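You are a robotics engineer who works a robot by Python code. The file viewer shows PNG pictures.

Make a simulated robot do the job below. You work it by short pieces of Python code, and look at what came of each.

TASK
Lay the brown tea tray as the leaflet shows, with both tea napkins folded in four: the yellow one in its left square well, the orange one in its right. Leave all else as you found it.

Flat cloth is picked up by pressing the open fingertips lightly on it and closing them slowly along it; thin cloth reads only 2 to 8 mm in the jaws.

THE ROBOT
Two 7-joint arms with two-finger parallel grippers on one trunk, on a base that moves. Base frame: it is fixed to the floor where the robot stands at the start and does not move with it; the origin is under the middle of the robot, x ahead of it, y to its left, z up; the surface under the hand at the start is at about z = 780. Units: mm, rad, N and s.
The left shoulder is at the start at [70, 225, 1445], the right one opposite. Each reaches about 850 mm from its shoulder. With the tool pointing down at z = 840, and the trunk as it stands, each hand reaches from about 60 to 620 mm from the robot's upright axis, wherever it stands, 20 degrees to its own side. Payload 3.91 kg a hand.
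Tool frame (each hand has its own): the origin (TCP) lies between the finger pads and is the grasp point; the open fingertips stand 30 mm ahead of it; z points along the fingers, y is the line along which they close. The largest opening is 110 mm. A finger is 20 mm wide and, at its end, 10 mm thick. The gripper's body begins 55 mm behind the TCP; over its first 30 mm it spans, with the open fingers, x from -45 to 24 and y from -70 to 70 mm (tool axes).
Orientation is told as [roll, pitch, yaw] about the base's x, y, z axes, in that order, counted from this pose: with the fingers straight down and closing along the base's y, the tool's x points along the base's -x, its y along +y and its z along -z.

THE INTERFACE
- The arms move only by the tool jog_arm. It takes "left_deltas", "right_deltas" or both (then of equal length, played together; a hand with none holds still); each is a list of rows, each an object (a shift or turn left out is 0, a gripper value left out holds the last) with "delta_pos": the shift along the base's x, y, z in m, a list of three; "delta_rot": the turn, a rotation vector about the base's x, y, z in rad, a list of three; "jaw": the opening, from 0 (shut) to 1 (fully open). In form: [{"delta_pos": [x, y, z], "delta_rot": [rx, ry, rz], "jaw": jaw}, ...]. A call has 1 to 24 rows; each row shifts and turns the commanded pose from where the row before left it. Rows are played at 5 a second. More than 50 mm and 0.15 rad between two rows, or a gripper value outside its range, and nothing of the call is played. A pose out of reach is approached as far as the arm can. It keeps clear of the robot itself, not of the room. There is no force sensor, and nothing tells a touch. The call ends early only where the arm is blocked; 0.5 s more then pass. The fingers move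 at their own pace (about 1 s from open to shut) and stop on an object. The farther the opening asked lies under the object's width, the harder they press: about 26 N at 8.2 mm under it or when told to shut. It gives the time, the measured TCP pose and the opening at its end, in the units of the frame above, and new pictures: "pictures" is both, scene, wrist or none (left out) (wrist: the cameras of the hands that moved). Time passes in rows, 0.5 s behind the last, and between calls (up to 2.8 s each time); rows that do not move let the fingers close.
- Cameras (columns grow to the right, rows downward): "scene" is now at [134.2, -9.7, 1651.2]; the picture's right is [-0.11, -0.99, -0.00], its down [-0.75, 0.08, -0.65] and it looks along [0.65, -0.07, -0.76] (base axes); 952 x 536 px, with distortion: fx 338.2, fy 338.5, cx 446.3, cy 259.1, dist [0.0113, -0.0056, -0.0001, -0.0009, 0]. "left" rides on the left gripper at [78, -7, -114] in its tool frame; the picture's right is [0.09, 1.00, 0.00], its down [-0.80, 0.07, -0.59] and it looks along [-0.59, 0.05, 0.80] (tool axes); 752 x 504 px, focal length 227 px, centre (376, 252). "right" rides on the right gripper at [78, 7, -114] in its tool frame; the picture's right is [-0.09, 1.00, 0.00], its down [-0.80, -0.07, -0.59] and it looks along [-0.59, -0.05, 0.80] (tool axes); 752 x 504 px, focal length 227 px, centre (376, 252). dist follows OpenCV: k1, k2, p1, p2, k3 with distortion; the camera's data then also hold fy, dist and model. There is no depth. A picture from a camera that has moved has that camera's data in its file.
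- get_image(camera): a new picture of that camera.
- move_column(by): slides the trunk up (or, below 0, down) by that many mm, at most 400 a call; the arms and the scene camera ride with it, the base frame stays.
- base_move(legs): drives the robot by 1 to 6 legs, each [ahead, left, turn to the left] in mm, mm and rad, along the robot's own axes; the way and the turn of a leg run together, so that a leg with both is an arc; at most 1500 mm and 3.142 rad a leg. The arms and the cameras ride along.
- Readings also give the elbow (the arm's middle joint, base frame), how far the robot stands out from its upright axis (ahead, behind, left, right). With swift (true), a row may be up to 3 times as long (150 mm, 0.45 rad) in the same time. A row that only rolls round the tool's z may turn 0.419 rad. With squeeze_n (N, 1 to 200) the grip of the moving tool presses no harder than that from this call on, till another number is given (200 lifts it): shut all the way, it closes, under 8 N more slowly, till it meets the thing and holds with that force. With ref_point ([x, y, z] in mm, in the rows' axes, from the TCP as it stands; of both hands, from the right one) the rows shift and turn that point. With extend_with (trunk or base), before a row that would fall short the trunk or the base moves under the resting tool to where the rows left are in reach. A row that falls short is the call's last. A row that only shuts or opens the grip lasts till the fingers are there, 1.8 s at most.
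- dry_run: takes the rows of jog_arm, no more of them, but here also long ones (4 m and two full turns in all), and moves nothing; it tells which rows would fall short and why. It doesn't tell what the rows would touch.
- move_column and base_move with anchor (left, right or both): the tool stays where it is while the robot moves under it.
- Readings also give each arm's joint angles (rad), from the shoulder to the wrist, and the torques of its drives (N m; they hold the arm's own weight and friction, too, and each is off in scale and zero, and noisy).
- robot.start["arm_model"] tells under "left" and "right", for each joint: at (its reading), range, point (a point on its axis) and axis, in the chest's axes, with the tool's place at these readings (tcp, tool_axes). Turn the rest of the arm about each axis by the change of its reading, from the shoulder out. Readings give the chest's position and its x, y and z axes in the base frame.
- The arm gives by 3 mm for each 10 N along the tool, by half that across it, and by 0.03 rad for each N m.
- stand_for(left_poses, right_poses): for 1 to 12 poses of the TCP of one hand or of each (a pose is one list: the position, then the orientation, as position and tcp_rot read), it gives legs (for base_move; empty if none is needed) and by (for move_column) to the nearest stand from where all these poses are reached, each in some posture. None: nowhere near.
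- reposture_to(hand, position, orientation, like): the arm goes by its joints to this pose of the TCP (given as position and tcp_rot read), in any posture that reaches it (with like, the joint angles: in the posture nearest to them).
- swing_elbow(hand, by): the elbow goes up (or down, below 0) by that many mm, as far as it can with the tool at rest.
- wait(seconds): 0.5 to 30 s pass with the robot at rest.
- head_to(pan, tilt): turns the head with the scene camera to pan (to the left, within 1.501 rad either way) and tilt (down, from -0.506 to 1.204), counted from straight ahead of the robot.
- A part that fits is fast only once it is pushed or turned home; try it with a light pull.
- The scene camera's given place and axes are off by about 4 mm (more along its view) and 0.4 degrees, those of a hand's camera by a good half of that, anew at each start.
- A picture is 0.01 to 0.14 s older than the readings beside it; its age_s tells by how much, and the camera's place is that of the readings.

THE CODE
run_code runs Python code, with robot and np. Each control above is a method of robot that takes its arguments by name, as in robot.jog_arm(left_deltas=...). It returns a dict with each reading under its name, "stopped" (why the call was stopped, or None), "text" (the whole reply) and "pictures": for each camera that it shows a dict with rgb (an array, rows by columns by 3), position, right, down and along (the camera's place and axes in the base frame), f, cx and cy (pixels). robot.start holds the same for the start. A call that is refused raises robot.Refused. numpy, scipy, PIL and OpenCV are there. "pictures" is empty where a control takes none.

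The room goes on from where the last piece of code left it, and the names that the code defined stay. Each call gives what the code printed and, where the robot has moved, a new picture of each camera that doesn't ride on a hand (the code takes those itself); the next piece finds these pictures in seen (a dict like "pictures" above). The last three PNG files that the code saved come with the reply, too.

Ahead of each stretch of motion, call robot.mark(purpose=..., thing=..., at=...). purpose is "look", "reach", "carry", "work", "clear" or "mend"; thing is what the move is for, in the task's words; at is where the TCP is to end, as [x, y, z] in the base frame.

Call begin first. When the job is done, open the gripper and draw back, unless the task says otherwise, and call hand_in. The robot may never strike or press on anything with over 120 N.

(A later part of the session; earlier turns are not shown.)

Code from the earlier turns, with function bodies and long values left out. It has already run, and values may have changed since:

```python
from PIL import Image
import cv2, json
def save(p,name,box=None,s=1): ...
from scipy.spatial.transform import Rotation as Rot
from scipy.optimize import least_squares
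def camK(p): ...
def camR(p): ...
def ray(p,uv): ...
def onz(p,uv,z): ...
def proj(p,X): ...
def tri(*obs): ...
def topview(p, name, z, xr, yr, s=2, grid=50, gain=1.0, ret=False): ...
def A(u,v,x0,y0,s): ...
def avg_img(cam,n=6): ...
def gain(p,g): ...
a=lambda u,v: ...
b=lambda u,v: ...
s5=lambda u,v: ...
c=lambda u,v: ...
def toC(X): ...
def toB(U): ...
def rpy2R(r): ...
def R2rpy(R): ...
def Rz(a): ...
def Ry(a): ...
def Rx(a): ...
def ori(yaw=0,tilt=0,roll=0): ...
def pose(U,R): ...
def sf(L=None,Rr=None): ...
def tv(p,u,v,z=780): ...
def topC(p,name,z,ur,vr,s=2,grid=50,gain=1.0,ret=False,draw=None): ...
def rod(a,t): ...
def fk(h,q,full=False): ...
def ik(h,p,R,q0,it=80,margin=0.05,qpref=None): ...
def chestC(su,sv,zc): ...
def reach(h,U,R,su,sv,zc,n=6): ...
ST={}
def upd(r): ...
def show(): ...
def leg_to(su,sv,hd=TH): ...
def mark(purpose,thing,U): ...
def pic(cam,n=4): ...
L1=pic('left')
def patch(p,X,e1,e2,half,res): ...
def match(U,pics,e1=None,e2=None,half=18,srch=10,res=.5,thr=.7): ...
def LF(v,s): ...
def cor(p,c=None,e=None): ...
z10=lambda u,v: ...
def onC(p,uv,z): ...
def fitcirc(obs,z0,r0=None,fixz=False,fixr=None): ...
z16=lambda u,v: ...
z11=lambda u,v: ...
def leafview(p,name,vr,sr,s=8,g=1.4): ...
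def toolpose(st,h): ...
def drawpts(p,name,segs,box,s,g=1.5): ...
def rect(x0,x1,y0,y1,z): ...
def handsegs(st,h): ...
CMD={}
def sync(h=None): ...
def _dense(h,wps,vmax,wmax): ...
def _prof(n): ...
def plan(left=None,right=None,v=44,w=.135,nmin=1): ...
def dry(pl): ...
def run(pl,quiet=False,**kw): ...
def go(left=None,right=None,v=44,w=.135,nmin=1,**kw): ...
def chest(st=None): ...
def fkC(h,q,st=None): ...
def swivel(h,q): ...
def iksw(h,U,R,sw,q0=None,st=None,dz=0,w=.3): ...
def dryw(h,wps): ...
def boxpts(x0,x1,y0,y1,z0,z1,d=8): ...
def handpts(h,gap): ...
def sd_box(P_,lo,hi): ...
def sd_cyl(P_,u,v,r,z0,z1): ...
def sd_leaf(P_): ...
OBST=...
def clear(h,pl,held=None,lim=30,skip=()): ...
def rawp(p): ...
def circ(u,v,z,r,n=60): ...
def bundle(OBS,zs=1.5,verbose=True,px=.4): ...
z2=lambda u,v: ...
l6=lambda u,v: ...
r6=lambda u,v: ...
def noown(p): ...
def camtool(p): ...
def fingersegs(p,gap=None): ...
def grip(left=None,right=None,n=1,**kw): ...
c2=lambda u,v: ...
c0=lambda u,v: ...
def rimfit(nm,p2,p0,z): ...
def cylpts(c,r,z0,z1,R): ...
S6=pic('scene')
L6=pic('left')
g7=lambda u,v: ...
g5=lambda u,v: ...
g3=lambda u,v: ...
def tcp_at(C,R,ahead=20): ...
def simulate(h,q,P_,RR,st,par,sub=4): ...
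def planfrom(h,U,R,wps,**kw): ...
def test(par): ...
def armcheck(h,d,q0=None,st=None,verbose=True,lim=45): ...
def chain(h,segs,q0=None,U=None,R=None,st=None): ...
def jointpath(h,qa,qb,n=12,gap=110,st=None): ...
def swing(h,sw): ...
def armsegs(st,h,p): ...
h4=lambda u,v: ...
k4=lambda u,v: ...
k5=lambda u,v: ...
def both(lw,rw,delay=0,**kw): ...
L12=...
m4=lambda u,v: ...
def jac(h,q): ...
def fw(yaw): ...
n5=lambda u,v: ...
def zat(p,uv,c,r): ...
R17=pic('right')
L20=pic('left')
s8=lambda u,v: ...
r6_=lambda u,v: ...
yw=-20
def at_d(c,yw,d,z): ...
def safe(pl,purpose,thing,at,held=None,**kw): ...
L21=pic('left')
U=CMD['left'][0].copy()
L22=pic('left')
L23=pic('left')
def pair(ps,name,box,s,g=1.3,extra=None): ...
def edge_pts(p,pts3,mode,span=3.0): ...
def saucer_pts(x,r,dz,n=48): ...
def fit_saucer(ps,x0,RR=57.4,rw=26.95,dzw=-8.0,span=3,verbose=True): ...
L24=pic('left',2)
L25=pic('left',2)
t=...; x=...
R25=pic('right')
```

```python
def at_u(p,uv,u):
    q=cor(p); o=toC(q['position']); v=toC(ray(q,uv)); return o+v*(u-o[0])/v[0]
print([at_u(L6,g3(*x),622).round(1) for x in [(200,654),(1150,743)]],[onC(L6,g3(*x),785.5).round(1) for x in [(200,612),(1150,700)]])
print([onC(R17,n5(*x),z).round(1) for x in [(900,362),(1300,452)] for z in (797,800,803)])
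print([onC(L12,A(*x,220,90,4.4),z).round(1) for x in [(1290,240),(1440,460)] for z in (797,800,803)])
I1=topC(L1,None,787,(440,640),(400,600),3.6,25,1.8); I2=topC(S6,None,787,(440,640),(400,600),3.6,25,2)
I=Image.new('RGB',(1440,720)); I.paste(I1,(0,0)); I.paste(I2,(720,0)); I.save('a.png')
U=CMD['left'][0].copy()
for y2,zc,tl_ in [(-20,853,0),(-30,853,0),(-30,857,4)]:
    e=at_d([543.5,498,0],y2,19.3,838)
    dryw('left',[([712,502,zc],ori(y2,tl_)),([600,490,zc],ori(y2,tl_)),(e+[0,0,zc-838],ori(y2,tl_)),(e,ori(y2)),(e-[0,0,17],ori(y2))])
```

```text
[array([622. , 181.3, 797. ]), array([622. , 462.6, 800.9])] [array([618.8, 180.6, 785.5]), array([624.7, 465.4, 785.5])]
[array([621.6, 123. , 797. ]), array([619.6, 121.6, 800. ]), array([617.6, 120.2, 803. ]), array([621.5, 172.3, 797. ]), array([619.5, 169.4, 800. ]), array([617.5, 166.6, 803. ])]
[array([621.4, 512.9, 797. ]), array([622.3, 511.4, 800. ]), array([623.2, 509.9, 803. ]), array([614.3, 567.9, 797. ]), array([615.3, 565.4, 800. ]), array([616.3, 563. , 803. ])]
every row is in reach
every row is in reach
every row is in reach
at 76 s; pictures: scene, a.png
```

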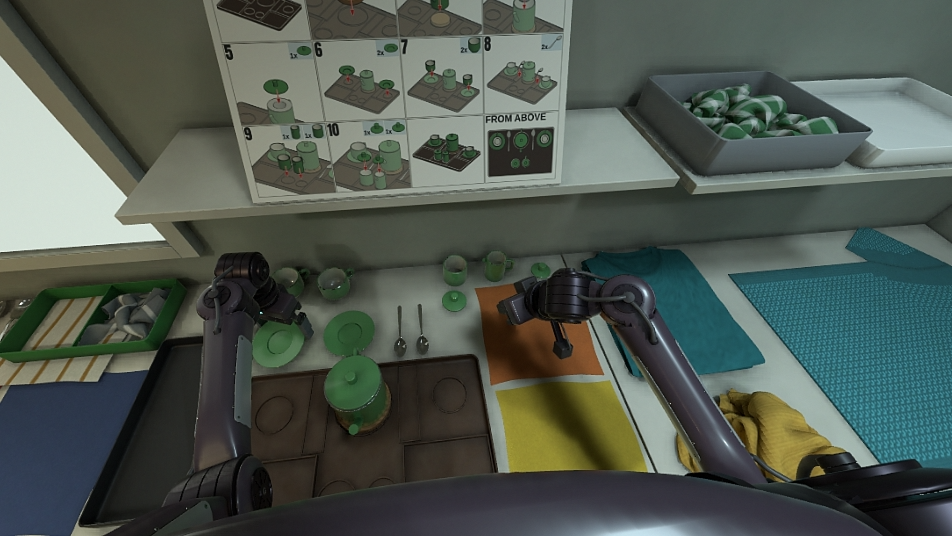

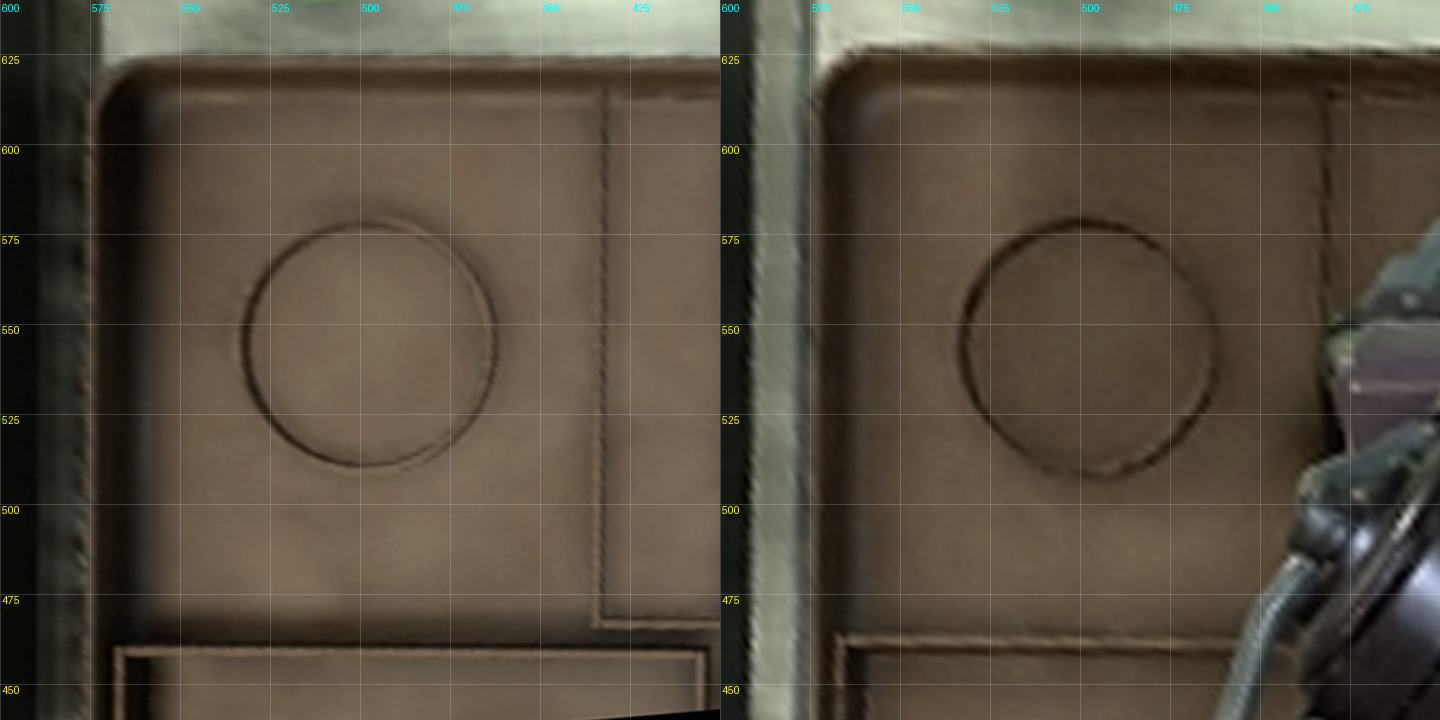

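```python
y2=-24; e=at_d([544,497.7,0],y2,19.3,842)
pl=plan(left=[([718,502,852],ori(y2)),([600,489,853],ori(y2)),(e,ori(y2))],v=30)
safe(pl,'carry','left saucer to its ring',e-[0,0,20])
L26=pic('left',3); t=toC(camtool(L26)[0]); x=fit_saucer([L26],np.r_[t-28.9*fw(y2)+1*fw(y2+90)+[0,0,-26.6],-.07,-.16],span=4); print('   rel',((x[:3]-t)@fw(y2)).round(1),((x[:3]-t)@fw(y2+90)).round(1),(x[2]-t[2]).round(1),t.round(1))
I1=topC(L1,None,787.5,(440,640),(400,600),3.6,25,1.8); I2=topC(L26,None,787.5,(440,640),(400,600),3.6,25,1.6)
I=Image.new('RGB',(1440,720)); I.paste(I1,(0,0)); I.paste(I2,(720,0)); I.save('a.png')
```

```text
left clearances [(('finger', 'saucerL'), (9.5, 0.0)), (('finger', 'trayrim'), (22.9, 5.5)), (('finger', 'counter'), (23.0, 0.0)), (('finger', 'tray'), (28.0, 8.0))]
left maxerr 0.0 margins [1.02 0.29 2.24 0.62 1.08 0.22 2.63] maxstep 0.12 swivel [0, 0, -1, -3, -4, -5, -5, -5, -5] end [-0.13 -0.11  0.33  1.89 -0.39 -1.75 -0.37] []
8 rows; every row is in reach
STOPPED time: 76.6
left_position: [818.5, 317.9, 843.5]
left_tcp_rot: [0.0, 0.0, -0.629]
left_finger_gap: 105.1
left_joint angles: [0.321, 0.042, 0.25, 1.368, -0.311, -1.691, -0.325]
left_joint torques: [14.67, 2.3, 0.23, 8.6, -0.13, 0.09, -0.02]
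left_elbow: [455.0, 338.1, 1011.9]
right_position: [647.1, -161.0, 905.9]
right_tcp_rot: [0.002, -0.571, 0.104]
right_finger_gap: 35.8
right_joint angles: [-0.002, 0.483, -0.105, 1.948, -1.049, -0.958, 1.054]
right_joint torques: [9.1, 4.89, 4.62, 8.39, 0.62, 0.18, -0.15]
right_elbow: [219.4, -222.8, 1025.0]
left joints allow a turn about the tool's z of: [3.665, 0.0]
trunk travel left (down, up): [-786.0, 154.0]
robot x, y, heading: [217.2, 147.8, -0.242]
stands out: [586.0, 265.0, 376.0, 434.0]
chest position: [226.2, 146.2, 1291.3]
chest axes: [[0.9702, -0.2423, -0.0041], [0.2423, 0.9702, -0.0001], [0.004, -0.0009, 1.0]]
head pan, tilt: [-0.11, 0.859]
stopped in row 3 (left hand): the arm was blocked (arm near the robot's body); the commanded pose is now the measured one
left C [719.  504.  843.5] z [ 0.  0. -1.] y [0.378 0.926 0.   ] gap 105.1 q [ 0.32  0.04  0.25  1.37 -0.31 -1.69 -0.32] elb [ 361.  437. 1012.]
right C [666.8  -2.  905.9] z [ 0.508  0.185 -0.841] y [-0.339  0.941  0.002] gap 35.8 q [-0.    0.48 -0.1   1.95 -1.05 -0.96  1.05] elb [ 266. -164. 1025.]
base [175.7 195.3   0. ] -0.1 chest z 1291.3 t 76.6 stopped stopped in row 3 (left hand): the arm was blocked (arm near the robot's body); the commanded pose is now the measured one
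Traceback (most recent call last):
  File "code77", line 4, in <module>
    safe(pl,'carry','left saucer to its ring',e-[0,0,20])
    ~~~~^^^^^^^^^^^^^^^^^^^^^^^^^^^^^^^^^^^^^^^^^^^^^^^^^
  File "code72", line 7, in safe
    mark(purpose,thing,list(at)); return run(pl,**kw)
                                         ~~~^^^^^^^^^
  File "code16", line 54, in run
    raise RuntimeError('stopped')
RuntimeError: stopped
at 77 s; pictures: scene
```

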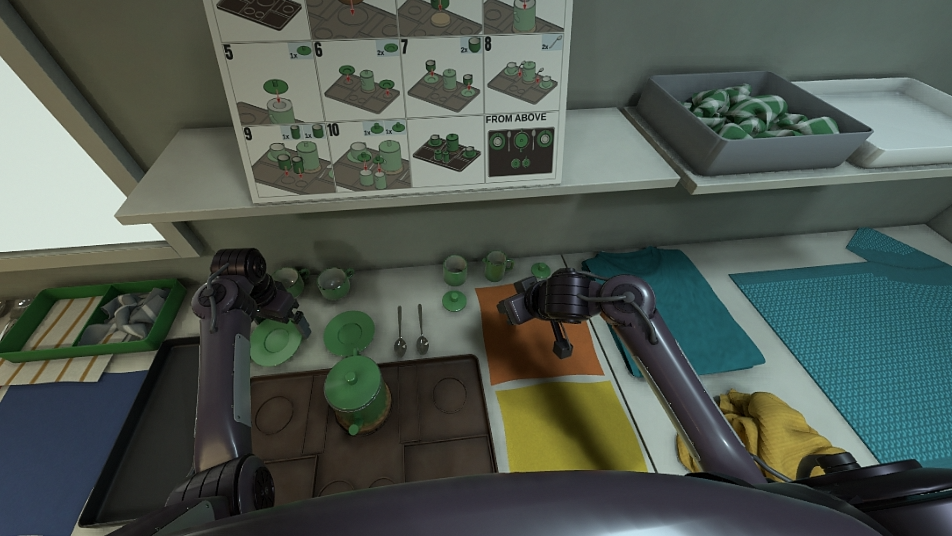

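```python
CMD['left'][2]=0.
def camgap(h,q):
    p,R,pts,axs=fk(h,np.array(q),True); cy=-7 if h=='left' else 7
    C=p+boxpts(66,108,cy-16,cy+16,-146,-106,14)@R.T
    d=C-pts[4]; a_=d@axs[4]; r_=np.linalg.norm(d-np.outer(a_,axs[4]),axis=1)
    dd=np.c_[r_-38,np.abs(a_)-45]; g1=np.linalg.norm(np.maximum(dd,0),axis=1)+np.minimum(dd.max(1),0)
    e=pts[3]-pts[4]; t=np.clip(d@e/(e@e),0,1); g2=np.linalg.norm(d-np.outer(t,e),axis=1)-42
    return min(g1.min(),g2.min())
for q in [[0.34,0.056,0.093,1.377,0.138,-1.726,0.278],[0.321,0.042,0.25,1.368,-0.311,-1.691,-0.325],[0.33,0.06,0.05,1.39,0.26,-1.72,0.46],[0.32,0.05,0.23,1.33,-0.29,-1.65,-0.3],[-0.108,-0.066,-0.052,1.855,-0.387,-1.763,0.426],[0.06,0.45,-0.76,2.15,0.28,-1.95,1.53],[0.36,0.07,0.2,1.24,-0.27,-1.6,-0.28],[0.56,-0.18,-0.09,1.21,-0.27,-1.55,-0.18]]:
    print(q[4:],round(camgap('left',q),1))
_ac=armcheck
def armcheck(h,d,q0=None,st=None,verbose=True,lim=45):
    Q,E,b_=_ac(h,d,q0,st,verbose,lim)
    if verbose: print('   camgap',[round(camgap(h,q)) for q in Q])
    return Q,E,b_
mark('carry','left saucer to its ring',e-[0,0,20])
r=upd(robot.move_column(by=40)); show(); sync(); CMD['left'][2]=0.
pl=plan(left=[([690,500,864],ori(y2)),([600,489,855],ori(y2)),(e,ori(y2))],v=30)
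armcheck('left',pl['left']); dry(pl)
```

```text
[0.138, -1.726, 0.278] -13.8
[-0.311, -1.691, -0.325] -11.3
[0.26, -1.72, 0.46] -10.9
[-0.29, -1.65, -0.3] -8.8
[-0.387, -1.763, 0.426] -14.0
[0.28, -1.95, 1.53] 40.6
[-0.27, -1.6, -0.28] -3.8
[-0.27, -1.55, -0.18] 0.3
left C [717.8 503.5 884.6] z [ 0.  0. -1.] y [0.378 0.926 0.   ] gap 105.1 q [ 0.32  0.04  0.25  1.37 -0.3  -1.69 -0.34] elb [ 361.  438. 1053.]
right C [ 6.676e+02 -7.000e-01  9.452e+02] z [ 0.507  0.186 -0.841] y [-0.34   0.94   0.003] gap 35.8 q [-0.    0.48 -0.11  1.95 -1.05 -0.96  1.05] elb [ 270. -166. 1065.]
base [175.7 195.3   0. ] -0.1 chest z 1330.6 t 77.7 stopped None
left maxerr 0.0 margins [1.   0.33 2.27 0.72 1.1  0.32 2.64] maxstep 0.10 swivel [-1, -1, 0, -1, -2, -2, -3, -2, -2] end [-0.16 -0.07  0.29  1.8  -0.36 -1.63 -0.35] []
   camgap [-11, -11, -10, -10, -11, -10, -11, -8, -7]
8 rows; every row is in reach
at 78 s; pictures: scene
```

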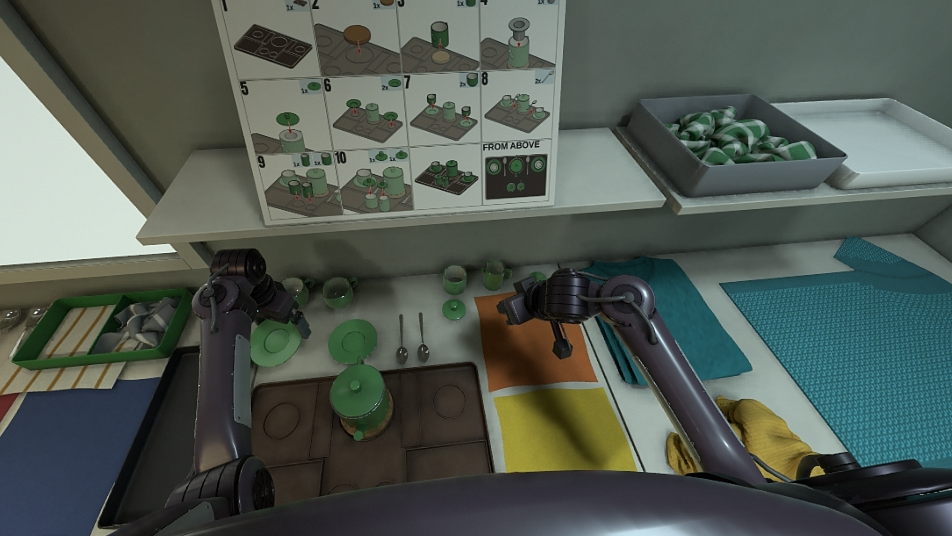

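```python
pl=plan(left=[([695,501,866],ori(y2,5)),([605,489,859],ori(y2,5)),(e,ori(y2))],v=30)
Q,E,_=armcheck('left',pl['left'],verbose=False); assert min(camgap('left',q) for q in Q[2:])>-8.5,[round(camgap('left',q)) for q in Q]
safe(pl,'carry','left saucer to its ring',e-[0,0,20])
L26=pic('left',3); t=toC(camtool(L26)[0]); x=fit_saucer([L26],np.r_[t-28.9*fw(y2)+1*fw(y2+90)+[0,0,-26.6],-.07,-.16],span=4); print('   rel',((x[:3]-t)@fw(y2)).round(1),((x[:3]-t)@fw(y2+90)).round(1),(x[2]-t[2]).round(1),t.round(1))
I1=topC(L1,None,787.5,(440,640),(400,600),3.6,25,1.8); I2=topC(L26,None,787.5,(440,640),(400,600),3.6,25,1.6)
I=Image.new('RGB',(1440,720)); I.paste(I1,(0,0)); I.paste(I2,(720,0)); I.save('a.png')
```

```text
left clearances [(('finger', 'trayrim'), (27.5, 5.8)), (('finger', 'tray'), (28.0, 8.0))]
left maxerr 0.0 margins [1.   0.3  2.22 0.72 1.09 0.32 2.61] maxstep 0.10 swivel [-1, -1, -3, -4, -5, -6, -5, -3, -2] end [-0.16 -0.07  0.3   1.8  -0.37 -1.63 -0.35] []
   camgap [-11, -10, -4, -4, -5, -5, -6, -7, -7]
8 rows; every row is in reach
err {'left': (array([-1.6,  1. , -0.4]), array([ 0.01, -0.26, -0.01]))}
left C [568.9 486.9 841.6] z [ 0.004  0.    -1.   ] y [0.407 0.913 0.002] gap 105.1 q [-0.17 -0.08  0.3   1.81 -0.37 -1.62 -0.36] elb [ 219.  402. 1030.]
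right C [666.3  -1.1 945.5] z [ 0.507  0.186 -0.841] y [-0.34   0.94   0.003] gap 35.8 q [ 0.    0.48 -0.11  1.94 -1.05 -0.96  1.05] elb [ 268. -168. 1064.]
base [175.7 195.3   0. ] -0.1 chest z 1330.1 t 79.7 stopped None
saucer [542.2 500.2 815. ] tilt deg [-8.6 -6.7] n [43, 38] med 0.19
   rel -29.3 2.1 -25.0 [568.1 486.4 840. ]
at 80 s; pictures: scene, a.png
```

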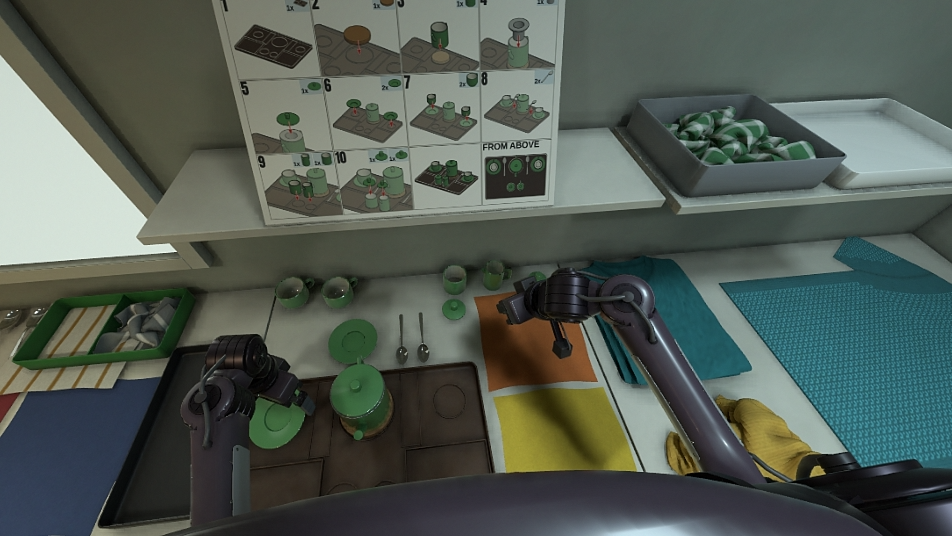

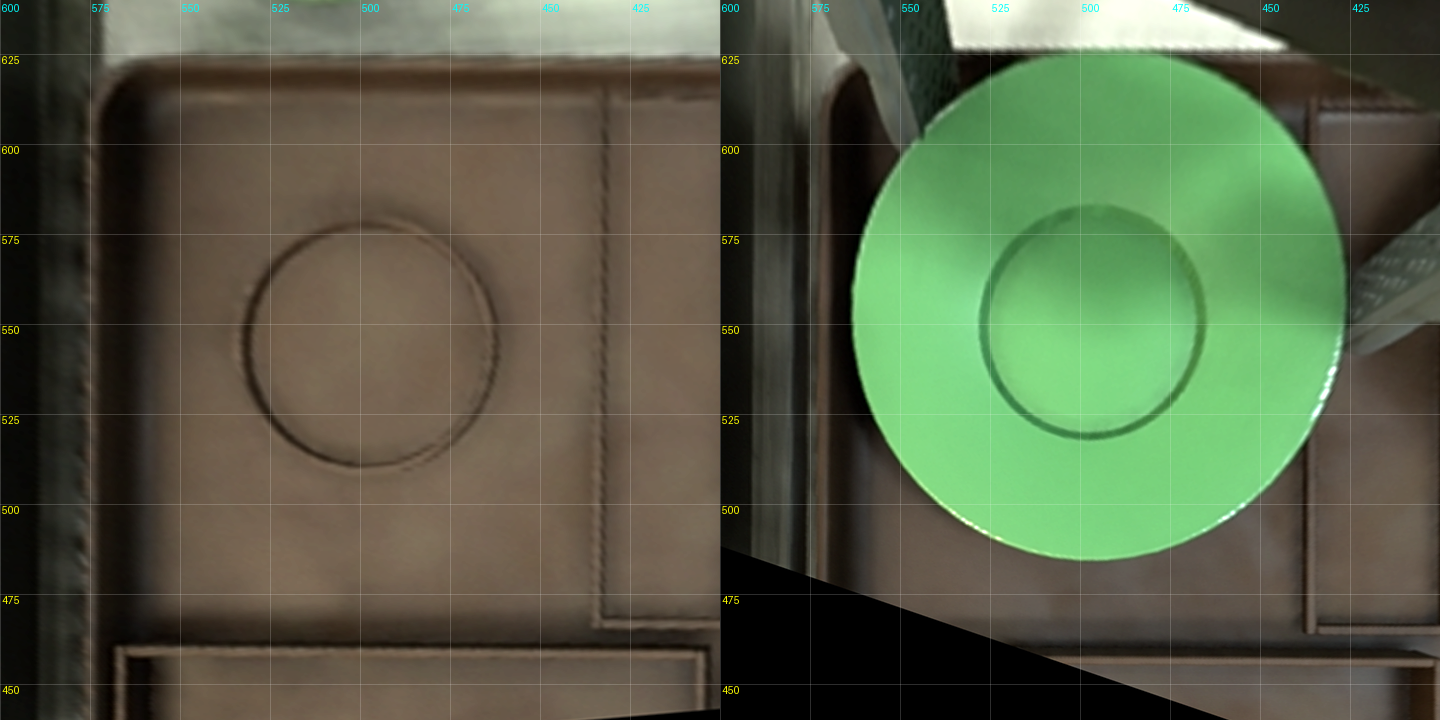

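```python
U=CMD['left'][0].copy()
mark('carry','left saucer into its ring',list(U+[1.1,-1.4,-18.7]))
go(left=[(U+[1.1,-1.4,-8],),(U+[1.1,-1.4,-18.7],)],v=4.5)
L27=pic('left',3); t=toC(camtool(L27)[0]); x=fit_saucer([L27],np.r_[t-28.9*fw(y2)+1*fw(y2+90)+[0,0,-23.6],-.02,-.03],span=4); print('   rel',((x[:3]-t)@fw(y2)).round(1),((x[:3]-t)@fw(y2+90)).round(1),(x[2]-t[2]).round(1),t.round(1))
print(ST['left_joint torques'],L26['st']['left_joint torques'])
pair([L26,L27],'a.png',(260,40,500,270),3.2)
```

```text
err {'left': (array([-0.8, -0.1,  0.6]), array([ 0.06, -0.15, -0.02]))}
left C [570.8 484.4 823.9] z [ 0.003  0.001 -1.   ] y [0.407 0.913 0.002] gap 104.8 q [-0.17 -0.05  0.28  1.76 -0.36 -1.58 -0.34] elb [ 217.  412. 1034.]
right C [666.1  -1.2 945.4] z [ 0.507  0.186 -0.841] y [-0.34   0.94   0.003] gap 35.8 q [ 0.    0.48 -0.11  1.94 -1.05 -0.96  1.05] elb [ 268. -168. 1064.]
base [175.7 195.3   0. ] -0.1 chest z 1330.1 t 81.6 stopped None
saucer [543.5 498.6 803.7] tilt deg [-0.8 -1. ] n [48, 29] med 0.12
   rel -29.9 1.4 -20.4 [570.3 485.1 824.1]
[6.21, 1.79, 0.24, 7.83, -0.07, 0.03, 0.0] [7.73, 1.25, 0.12, 8.62, -0.18, 0.07, -0.07]
at 82 s; pictures: scene, a.png
```

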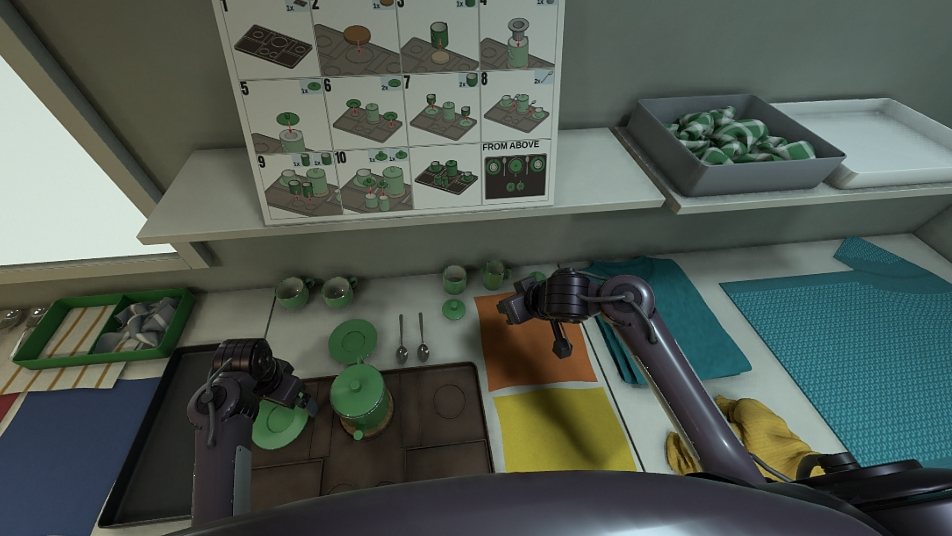

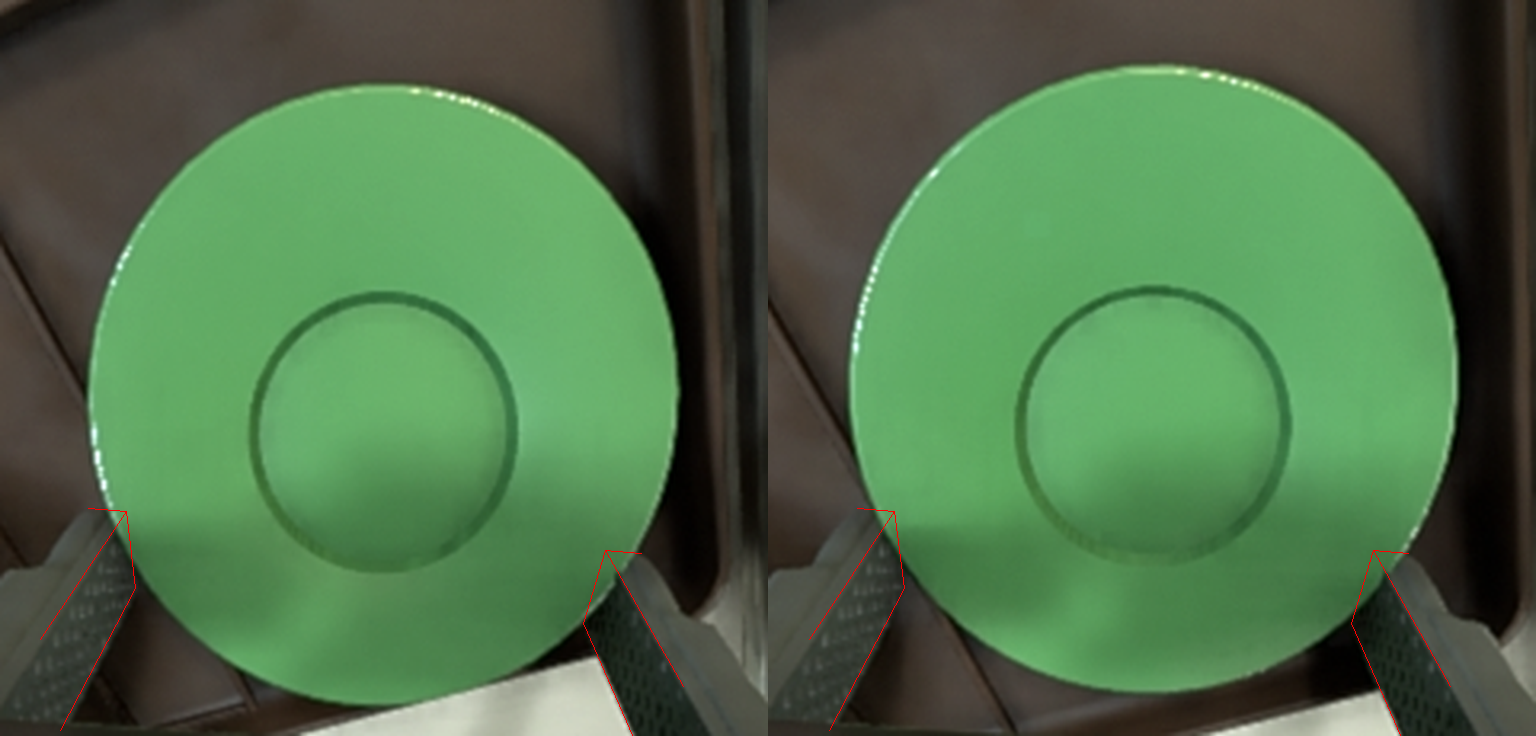

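```python
mark('clear','left saucer',list(CMD['left'][0]+[8,-3,40]))
grip(left=110)
L28=pic('left',3); t=toC(camtool(L28)[0]); x=fit_saucer([L28],[543.5,498.6,802,0,0],span=4); print('   rel',((x[:3]-t)@fw(y2)).round(1),((x[:3]-t)@fw(y2+90)).round(1),(x[2]-t[2]).round(1),t.round(1))
pair([L27,L28],'a.png',(260,40,500,270),3.2)
del OBST['saucerL']; OBST['saucerL']=lambda P_:sd_cyl(P_,544,498,57.3,790,799.5)
OBST['saucerR']=lambda P_:sd_cyl(P_,705,362,57.3,788,793.5)
cR=np.array([705,362,0.])
U=CMD['left'][0].copy()
for yp,ye,sg in [(-25,20,1),(-25,-20,-1),(-25,90,1),(-25,60,1),(-25,-90,1),(-25,-115,1),(-25,-65,1)]:
    print('---',yp,ye)
    ee=at_d([543.3,149.4,0],ye,19.3,824)
    chain('left',[[(U+[8,-3,25],ori(y2,4)),(at_d(cR,yp,28,845),ori(yp,2)),(at_d(cR,yp,17,817),ori(yp))],[(at_d(cR,yp,17,850),ori(yp)),([720,230,858],ori((yp+ye)/2)),(ee+[0,0,30],ori(ye)),(ee,ori(ye))]])
```

```text
gaps 110.0 35.8 None
saucer [543.8 498.6 803.1] tilt deg [-0.9  0.8] n [48, 28] med 0.11
   rel -29.4 1.8 -20.3 [570.  485.1 823.5]
--- -25 20
left maxerr 0.0 margins [0.98 0.31 2.26 0.73 1.1  0.41 2.64] maxstep 0.15 swivel [-1, -2, -5, -3, -2, -1, 0, 1, 2, 3] end [ 0.38 -0.03 -0.12  1.09 -0.19 -1.48 -0.12] []
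   camgap [-1, -3, -3, -4, -3, -2, 0, 2, 4, 5]
left maxerr 0.0 margins [1.25 0.22 1.81 1.01 1.06 0.35 2.3 ] maxstep 0.12 swivel [3, 2, 1, 1, 0, -1, -1, 0, 0, 1, 0, -1] end [ 0.1  -0.1  -0.74  1.43  0.4  -1.56  0.7 ] []
   camgap [5, 2, -2, -3, -2, -1, -2, -5, -5, 0, 2, 2]
--- -25 -20
left maxerr 0.0 margins [0.98 0.31 2.26 0.73 1.1  0.41 2.64] maxstep 0.15 swivel [-1, -2, -5, -3, -2, -1, 0, 1, 2, 3] end [ 0.38 -0.03 -0.12  1.09 -0.19 -1.48 -0.12] []
   camgap [-1, -3, -3, -4, -3, -2, 0, 2, 4, 5]
left maxerr 0.0 margins [1.28 0.23 1.85 1.05 1.27 0.36 2.68] maxstep 0.10 swivel [3, 2, 1, 1, 1, 1, 0, 0, 0, 0, 0, 0] end [ 0.12 -0.11 -0.72  1.39  0.06 -1.56  0.32] []
   camgap [5, 3, -2, -2, -2, -1, -3, -5, -7, -8, -3, 0]
--- -25 90
left maxerr 0.0 margins [0.98 0.31 2.26 0.73 1.1  0.41 2.64] maxstep 0.15 swivel [-1, -2, -5, -3, -2, -1, 0, 1, 2, 3] end [ 0.38 -0.03 -0.12  1.09 -0.19 -1.48 -0.12] []
   camgap [-1, -3, -3, -4, -3, -2, 0, 2, 4, 5]
left maxerr 0.0 margins [1.23 0.2  1.61 0.97 0.39 0.3  1.58] maxstep 0.12 swivel [3, 1, 0, -1, -2, -4, -3, 1, 5, 1] end [ 0.07 -0.09 -0.85  1.45  1.05 -1.57  1.38] []
   camgap [5, 2, -2, -2, -3, -3, -2, -2, -1, 0, 1, 6, 12, 18, 25, 31, 38, 43, 45, 45]
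--- -25 60
left maxerr 0.0 margins [0.98 0.31 2.26 0.73 1.1  0.41 2.64] maxstep 0.15 swivel [-1, -2, -5, -3, -2, -1, 0, 1, 2, 3] end [ 0.38 -0.03 -0.12  1.09 -0.19 -1.48 -0.12] []
   camgap [-1, -3, -3, -4, -3, -2, 0, 2, 4, 5]
left maxerr 0.0 margins [1.23 0.21 1.71 0.97 0.69 0.33 1.9 ] maxstep 0.13 swivel [3, 1, 0, -1, -2, -1, 2, 0] end [ 0.08 -0.08 -0.8   1.45  0.76 -1.57  1.09] []
   camgap [5, 2, -2, -3, -3, -2, -1, -1, -1, -2, 4, 11, 19, 26, 27, 27]
--- -25 -90
left maxerr 0.0 margins [0.98 0.31 2.26 0.73 1.1  0.41 2.64] maxstep 0.15 swivel [-1, -2, -5, -3, -2, -1, 0, 1, 2, 3] end [ 0.38 -0.03 -0.12  1.09 -0.19 -1.48 -0.12] []
   camgap [-1, -3, -3, -4, -3, -2, 0, 2, 4, 5]
left maxerr 0.0 margins [1.26 0.23 1.87 1.04 0.92 0.35 2.67] maxstep 0.10 swivel [3, 2, 1, 2, 2, 3, 3, 3, 2, 1, 0, -1, 1, 3] end [ 0.14 -0.11 -0.7   1.39 -0.54 -1.56 -0.33] []
   camgap [5, 2, -2, -2, -2, -1, 0, -1, -4, -7, -8, -9, -4, 0]
--- -25 -115
left maxerr 0.0 margins [0.98 0.31 2.26 0.73 1.1  0.41 2.64] maxstep 0.15 swivel [-1, -2, -5, -3, -2, -1, 0, 1, 2, 3] end [ 0.38 -0.03 -0.12  1.09 -0.19 -1.48 -0.12] []
   camgap [-1, -3, -3, -4, -3, -2, 0, 2, 4, 5]
left maxerr 0.0 margins [1.24 0.24 1.88 1.03 0.7  0.34 2.43] maxstep 0.10 swivel [3, 1, 2, 3, 5, 3, 0, -2, 3] end [ 0.13 -0.1  -0.68  1.39 -0.75 -1.56 -0.56] []
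   camgap [5, 2, -2, -2, -2, -2, -1, 0, 0, -1, -3, -6, -7, -9, -9, -4, 0]
--- -25 -65
left maxerr 0.0 margins [0.98 0.31 2.26 0.73 1.1  0.41 2.64] maxstep 0.15 swivel [-1, -2, -5, -3, -2, -1, 0, 1, 2, 3] end [ 0.38 -0.03 -0.12  1.09 -0.19 -1.48 -0.12] []
   camgap [-1, -3, -3, -4, -3, -2, 0, 2, 4, 5]
left maxerr 0.0 margins [1.28 0.23 1.86 1.05 1.14 0.36 2.83] maxstep 0.09 swivel [3, 2, 1, 1, 2, 2, 2, 1, 1, 0, 0, 1, 2] end [ 0.14 -0.11 -0.71  1.38 -0.32 -1.56 -0.09] []
   camgap [5, 3, -2, -2, -2, -1, -1, -4, -6, -7, -8, -3, 0]
at 82 s; pictures: scene, a.png
```

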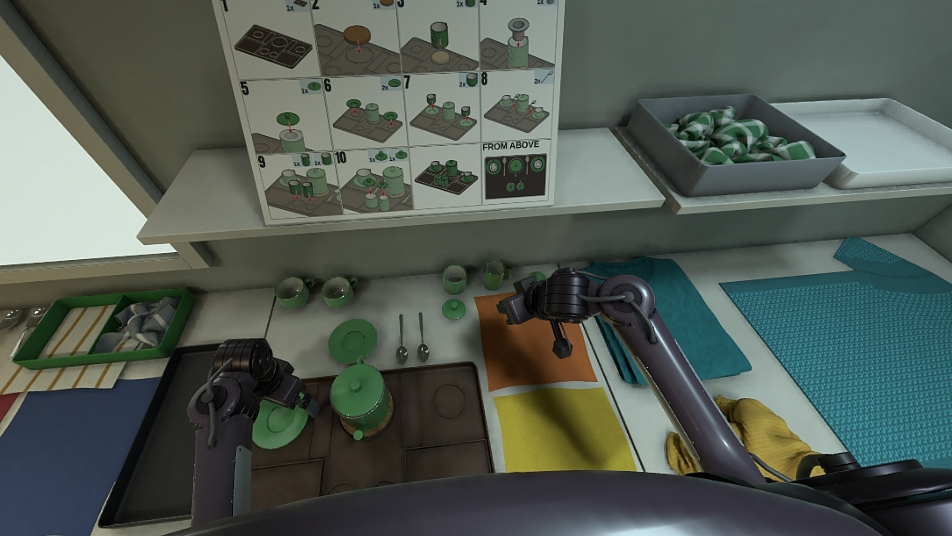

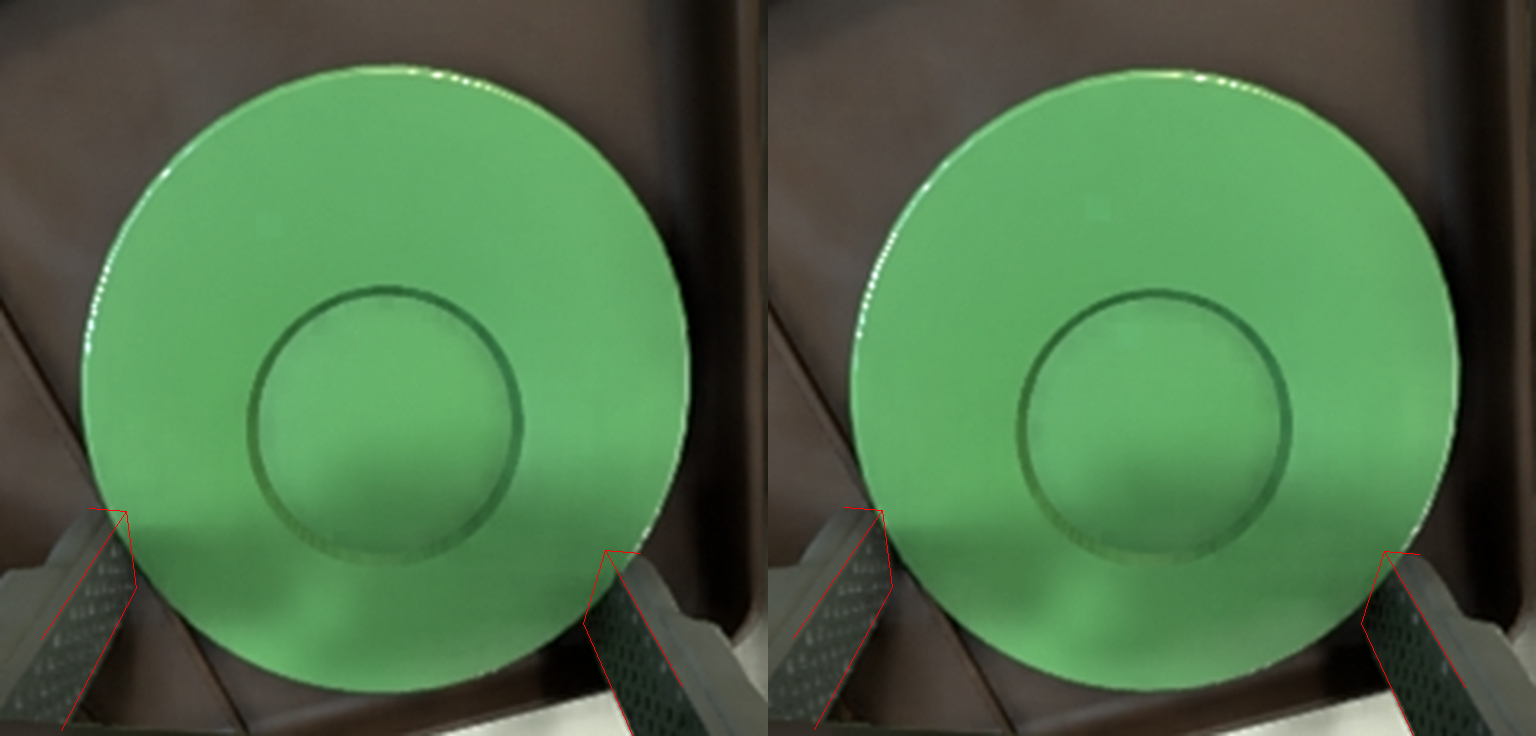

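```python
yp=-25
pl=plan(left=[(U+[9,-3,22],ori(y2,3)),([660,440,850],ori(yp,3)),(at_d(cR,yp,29,840),ori(yp,1)),(at_d(cR,yp,28,819),ori(yp))],v=36)
safe(pl,'reach','right saucer',at_d(cR,yp,17,817))
L29=pic('left',3); t=toC(camtool(L29)[0]); x=fit_saucer([L29],[705,362,793,0,0],span=5); print('   rel',((x[:3]-t)@fw(yp)).round(1),((x[:3]-t)@fw(yp+90)).round(1),(x[2]-t[2]).round(1),t.round(1))
drawpts(L29,'a.png',fingersegs(L29)+[saucer_pts(x,57.4,0)],(250,40,510,260),5,1.3)
```

```text
left clearances [(('finger', 'saucerL'), (0.4, 0.0)), (('finger', 'saucerR'), (4.3, 10.0)), (('finger', 'trayrim'), (7.7, 1.2)), (('finger', 'counter'), (9.0, 10.0)), (('finger', 'tray'), (9.3, 0.0)), (('finger', 'cupR'), (19.6, 9.1))]
left maxerr 0.0 margins [0.98 0.32 2.27 0.74 1.1  0.4  2.64] maxstep 0.12 swivel [-1, -2, -4, -3, -2, -1, 0, 0, 1, 2, 3] end [ 0.43 -0.04 -0.13  1.04 -0.18 -1.47 -0.12] []
   camgap [-1, -3, -4, -5, -4, -3, -2, -1, 1, 4, 5]
10 rows; every row is in reach
err {'left': (array([-2.6,  0.7, -0. ]), array([-0.02, -0.31,  0.07]))}
left C [736.5 346.8 819. ] z [ 0.005 -0.    -1.   ] y [0.422 0.907 0.002] gap 110.0 q [ 0.39 -0.04 -0.13  1.09 -0.18 -1.48 -0.12] elb [ 382.  406. 1062.]
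right C [666.   -1.4 945.5] z [ 0.51   0.185 -0.84 ] y [-0.336  0.942  0.003] gap 35.8 q [-0.    0.48 -0.1   1.95 -1.05 -0.96  1.05] elb [ 266. -165. 1065.]
base [175.7 195.3   0. ] -0.1 chest z 1331.7 t 84.7 stopped None
saucer [704.6 363.4 792.9] tilt deg [0.2 0.3] n [48, 38] med 0.12
   rel -37.3 0.4 -25.6 [738.3 347.3 818.6]
at 85 s; pictures: scene, a.png
```

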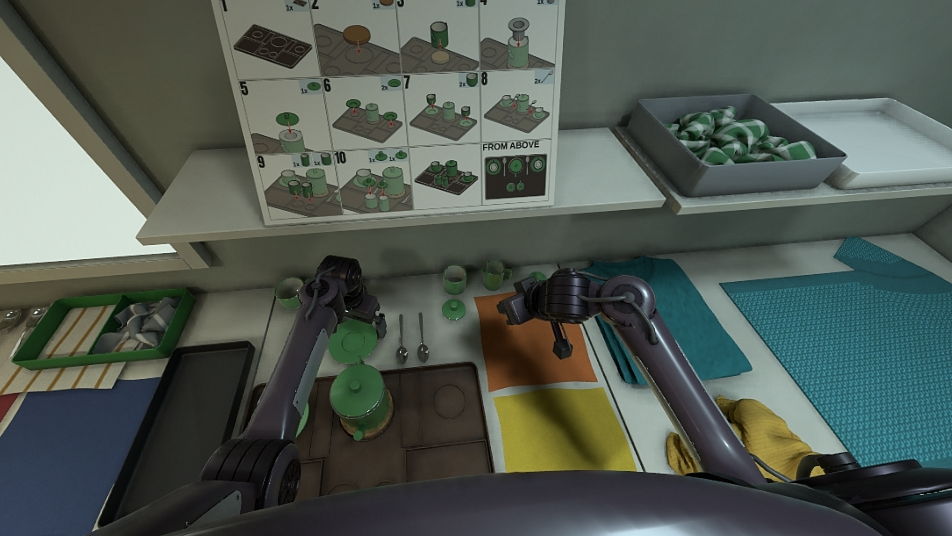

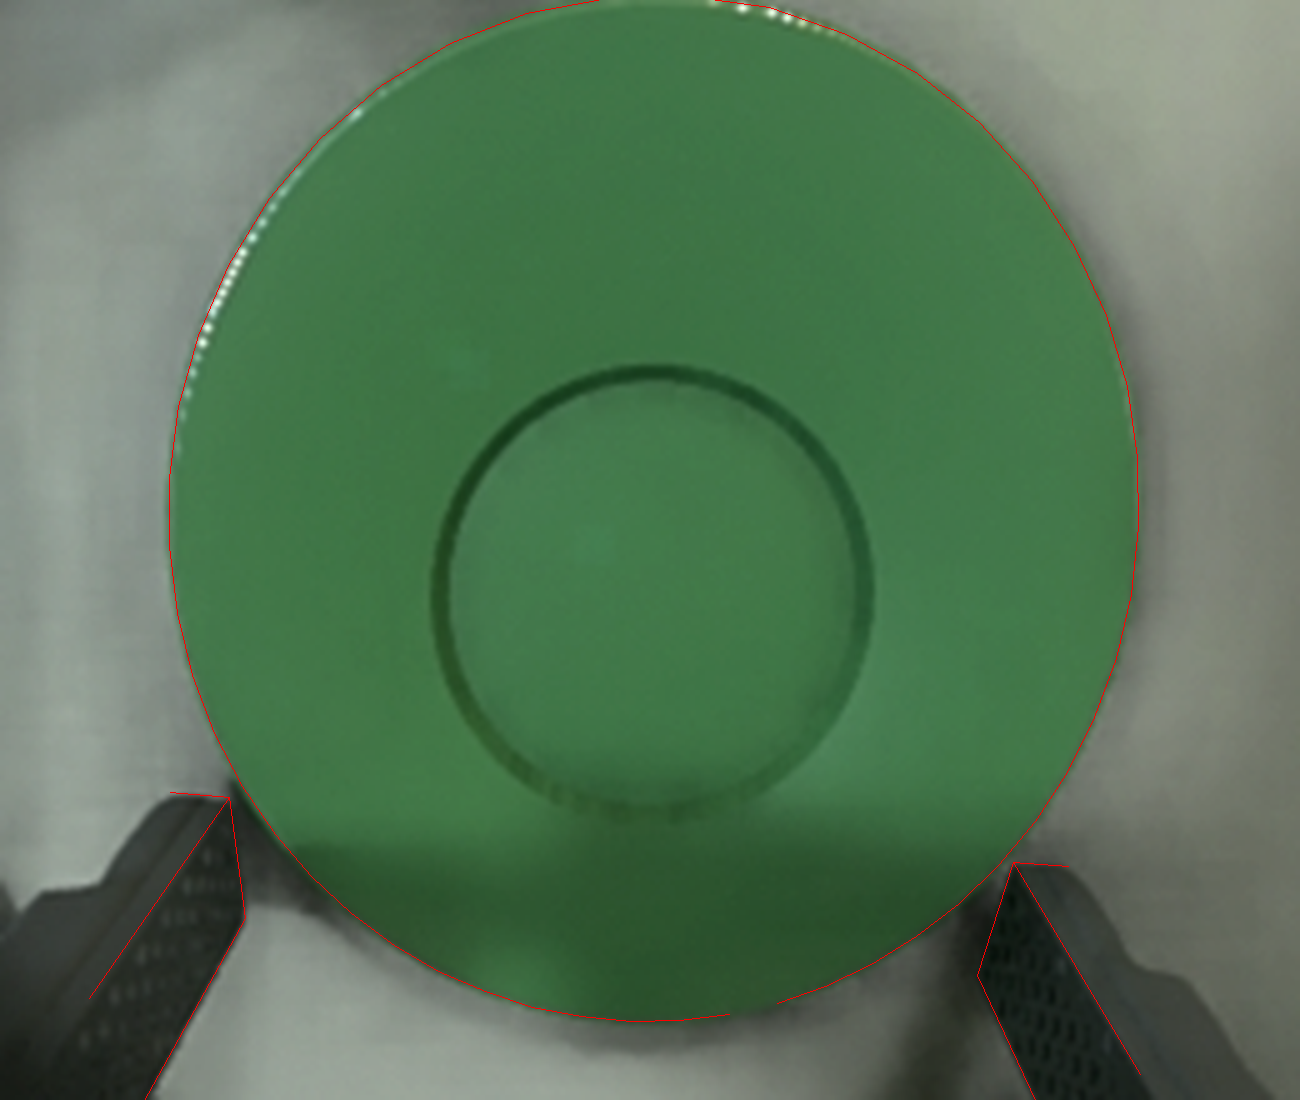

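```python
U=CMD['left'][0].copy(); W=U-11.7*fw(yp)+.4*fw(yp+90)+[0,0,-2.5]
mark('reach','right saucer',list(W))
go(left=[(W,)],v=5)
grip(left=0,squeeze_n=200)
L30=pic('left',2)
mark('carry','right saucer to its ring',list(W+[0,0,16]))
go(left=[(W+[0,0,16],)],v=7)
L31=pic('left',2)
for p in [L30,L31]:
    t=toC(camtool(p)[0]); x=fit_saucer([p],np.r_[t-28*fw(yp)+[0,0,-23.5],0,0],span=5); print('   rel',((x[:3]-t)@fw(yp)).round(1),((x[:3]-t)@fw(yp+90)).round(1),(x[2]-t[2]).round(1),t.round(1))
pair([L30,L31],'a.png',(260,40,500,270),3.2)
```

```text
err {'left': (array([-0.9, -1.3,  0.9]), array([-0.07, -0.41, -0.05]))}
left C [727.8 350.1 817.4] z [ 0.007 -0.001 -1.   ] y [0.423 0.906 0.002] gap 110.0 q [ 0.35 -0.03 -0.12  1.14 -0.18 -1.48 -0.12] elb [ 374.  411. 1056.]
right C [666.2  -1.5 945.3] z [ 0.51   0.185 -0.84 ] y [-0.336  0.942  0.003] gap 35.8 q [-0.    0.48 -0.1   1.95 -1.05 -0.96  1.05] elb [ 266. -165. 1065.]
base [175.7 195.3   0. ] -0.1 chest z 1331.7 t 85.8 stopped None
gaps 105.2 35.8 None
err {'left': (array([-2.4, -1. , -0.3]), array([ 0.01, -0.26, -0.05]))}
left C [726.3 350.4 832.2] z [ 0.004  0.    -1.   ] y [0.423 0.906 0.002] gap 105.2 q [ 0.34 -0.03 -0.11  1.2  -0.19 -1.53 -0.12] elb [ 369.  409. 1056.]
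right C [666.2  -1.5 945.3] z [ 0.51   0.185 -0.84 ] y [-0.336  0.942  0.003] gap 35.8 q [-0.    0.48 -0.1   1.95 -1.05 -0.96  1.05] elb [ 266. -165. 1065.]
base [175.7 195.3   0. ] -0.1 chest z 1331.7 t 88.1 stopped None
saucer [704.2 363.  792.7] tilt deg [0.2 0.6] n [48, 36] med 0.14
   rel -26.9 0.5 -23.3 [728.4 351.1 816. ]
saucer [702.2 362.  807.8] tilt deg [0.2 0.4] n [48, 36] med 0.11
   rel -26.9 0.4 -23.6 [726.5 350.3 831.4]
at 88 s; pictures: scene, a.png
```

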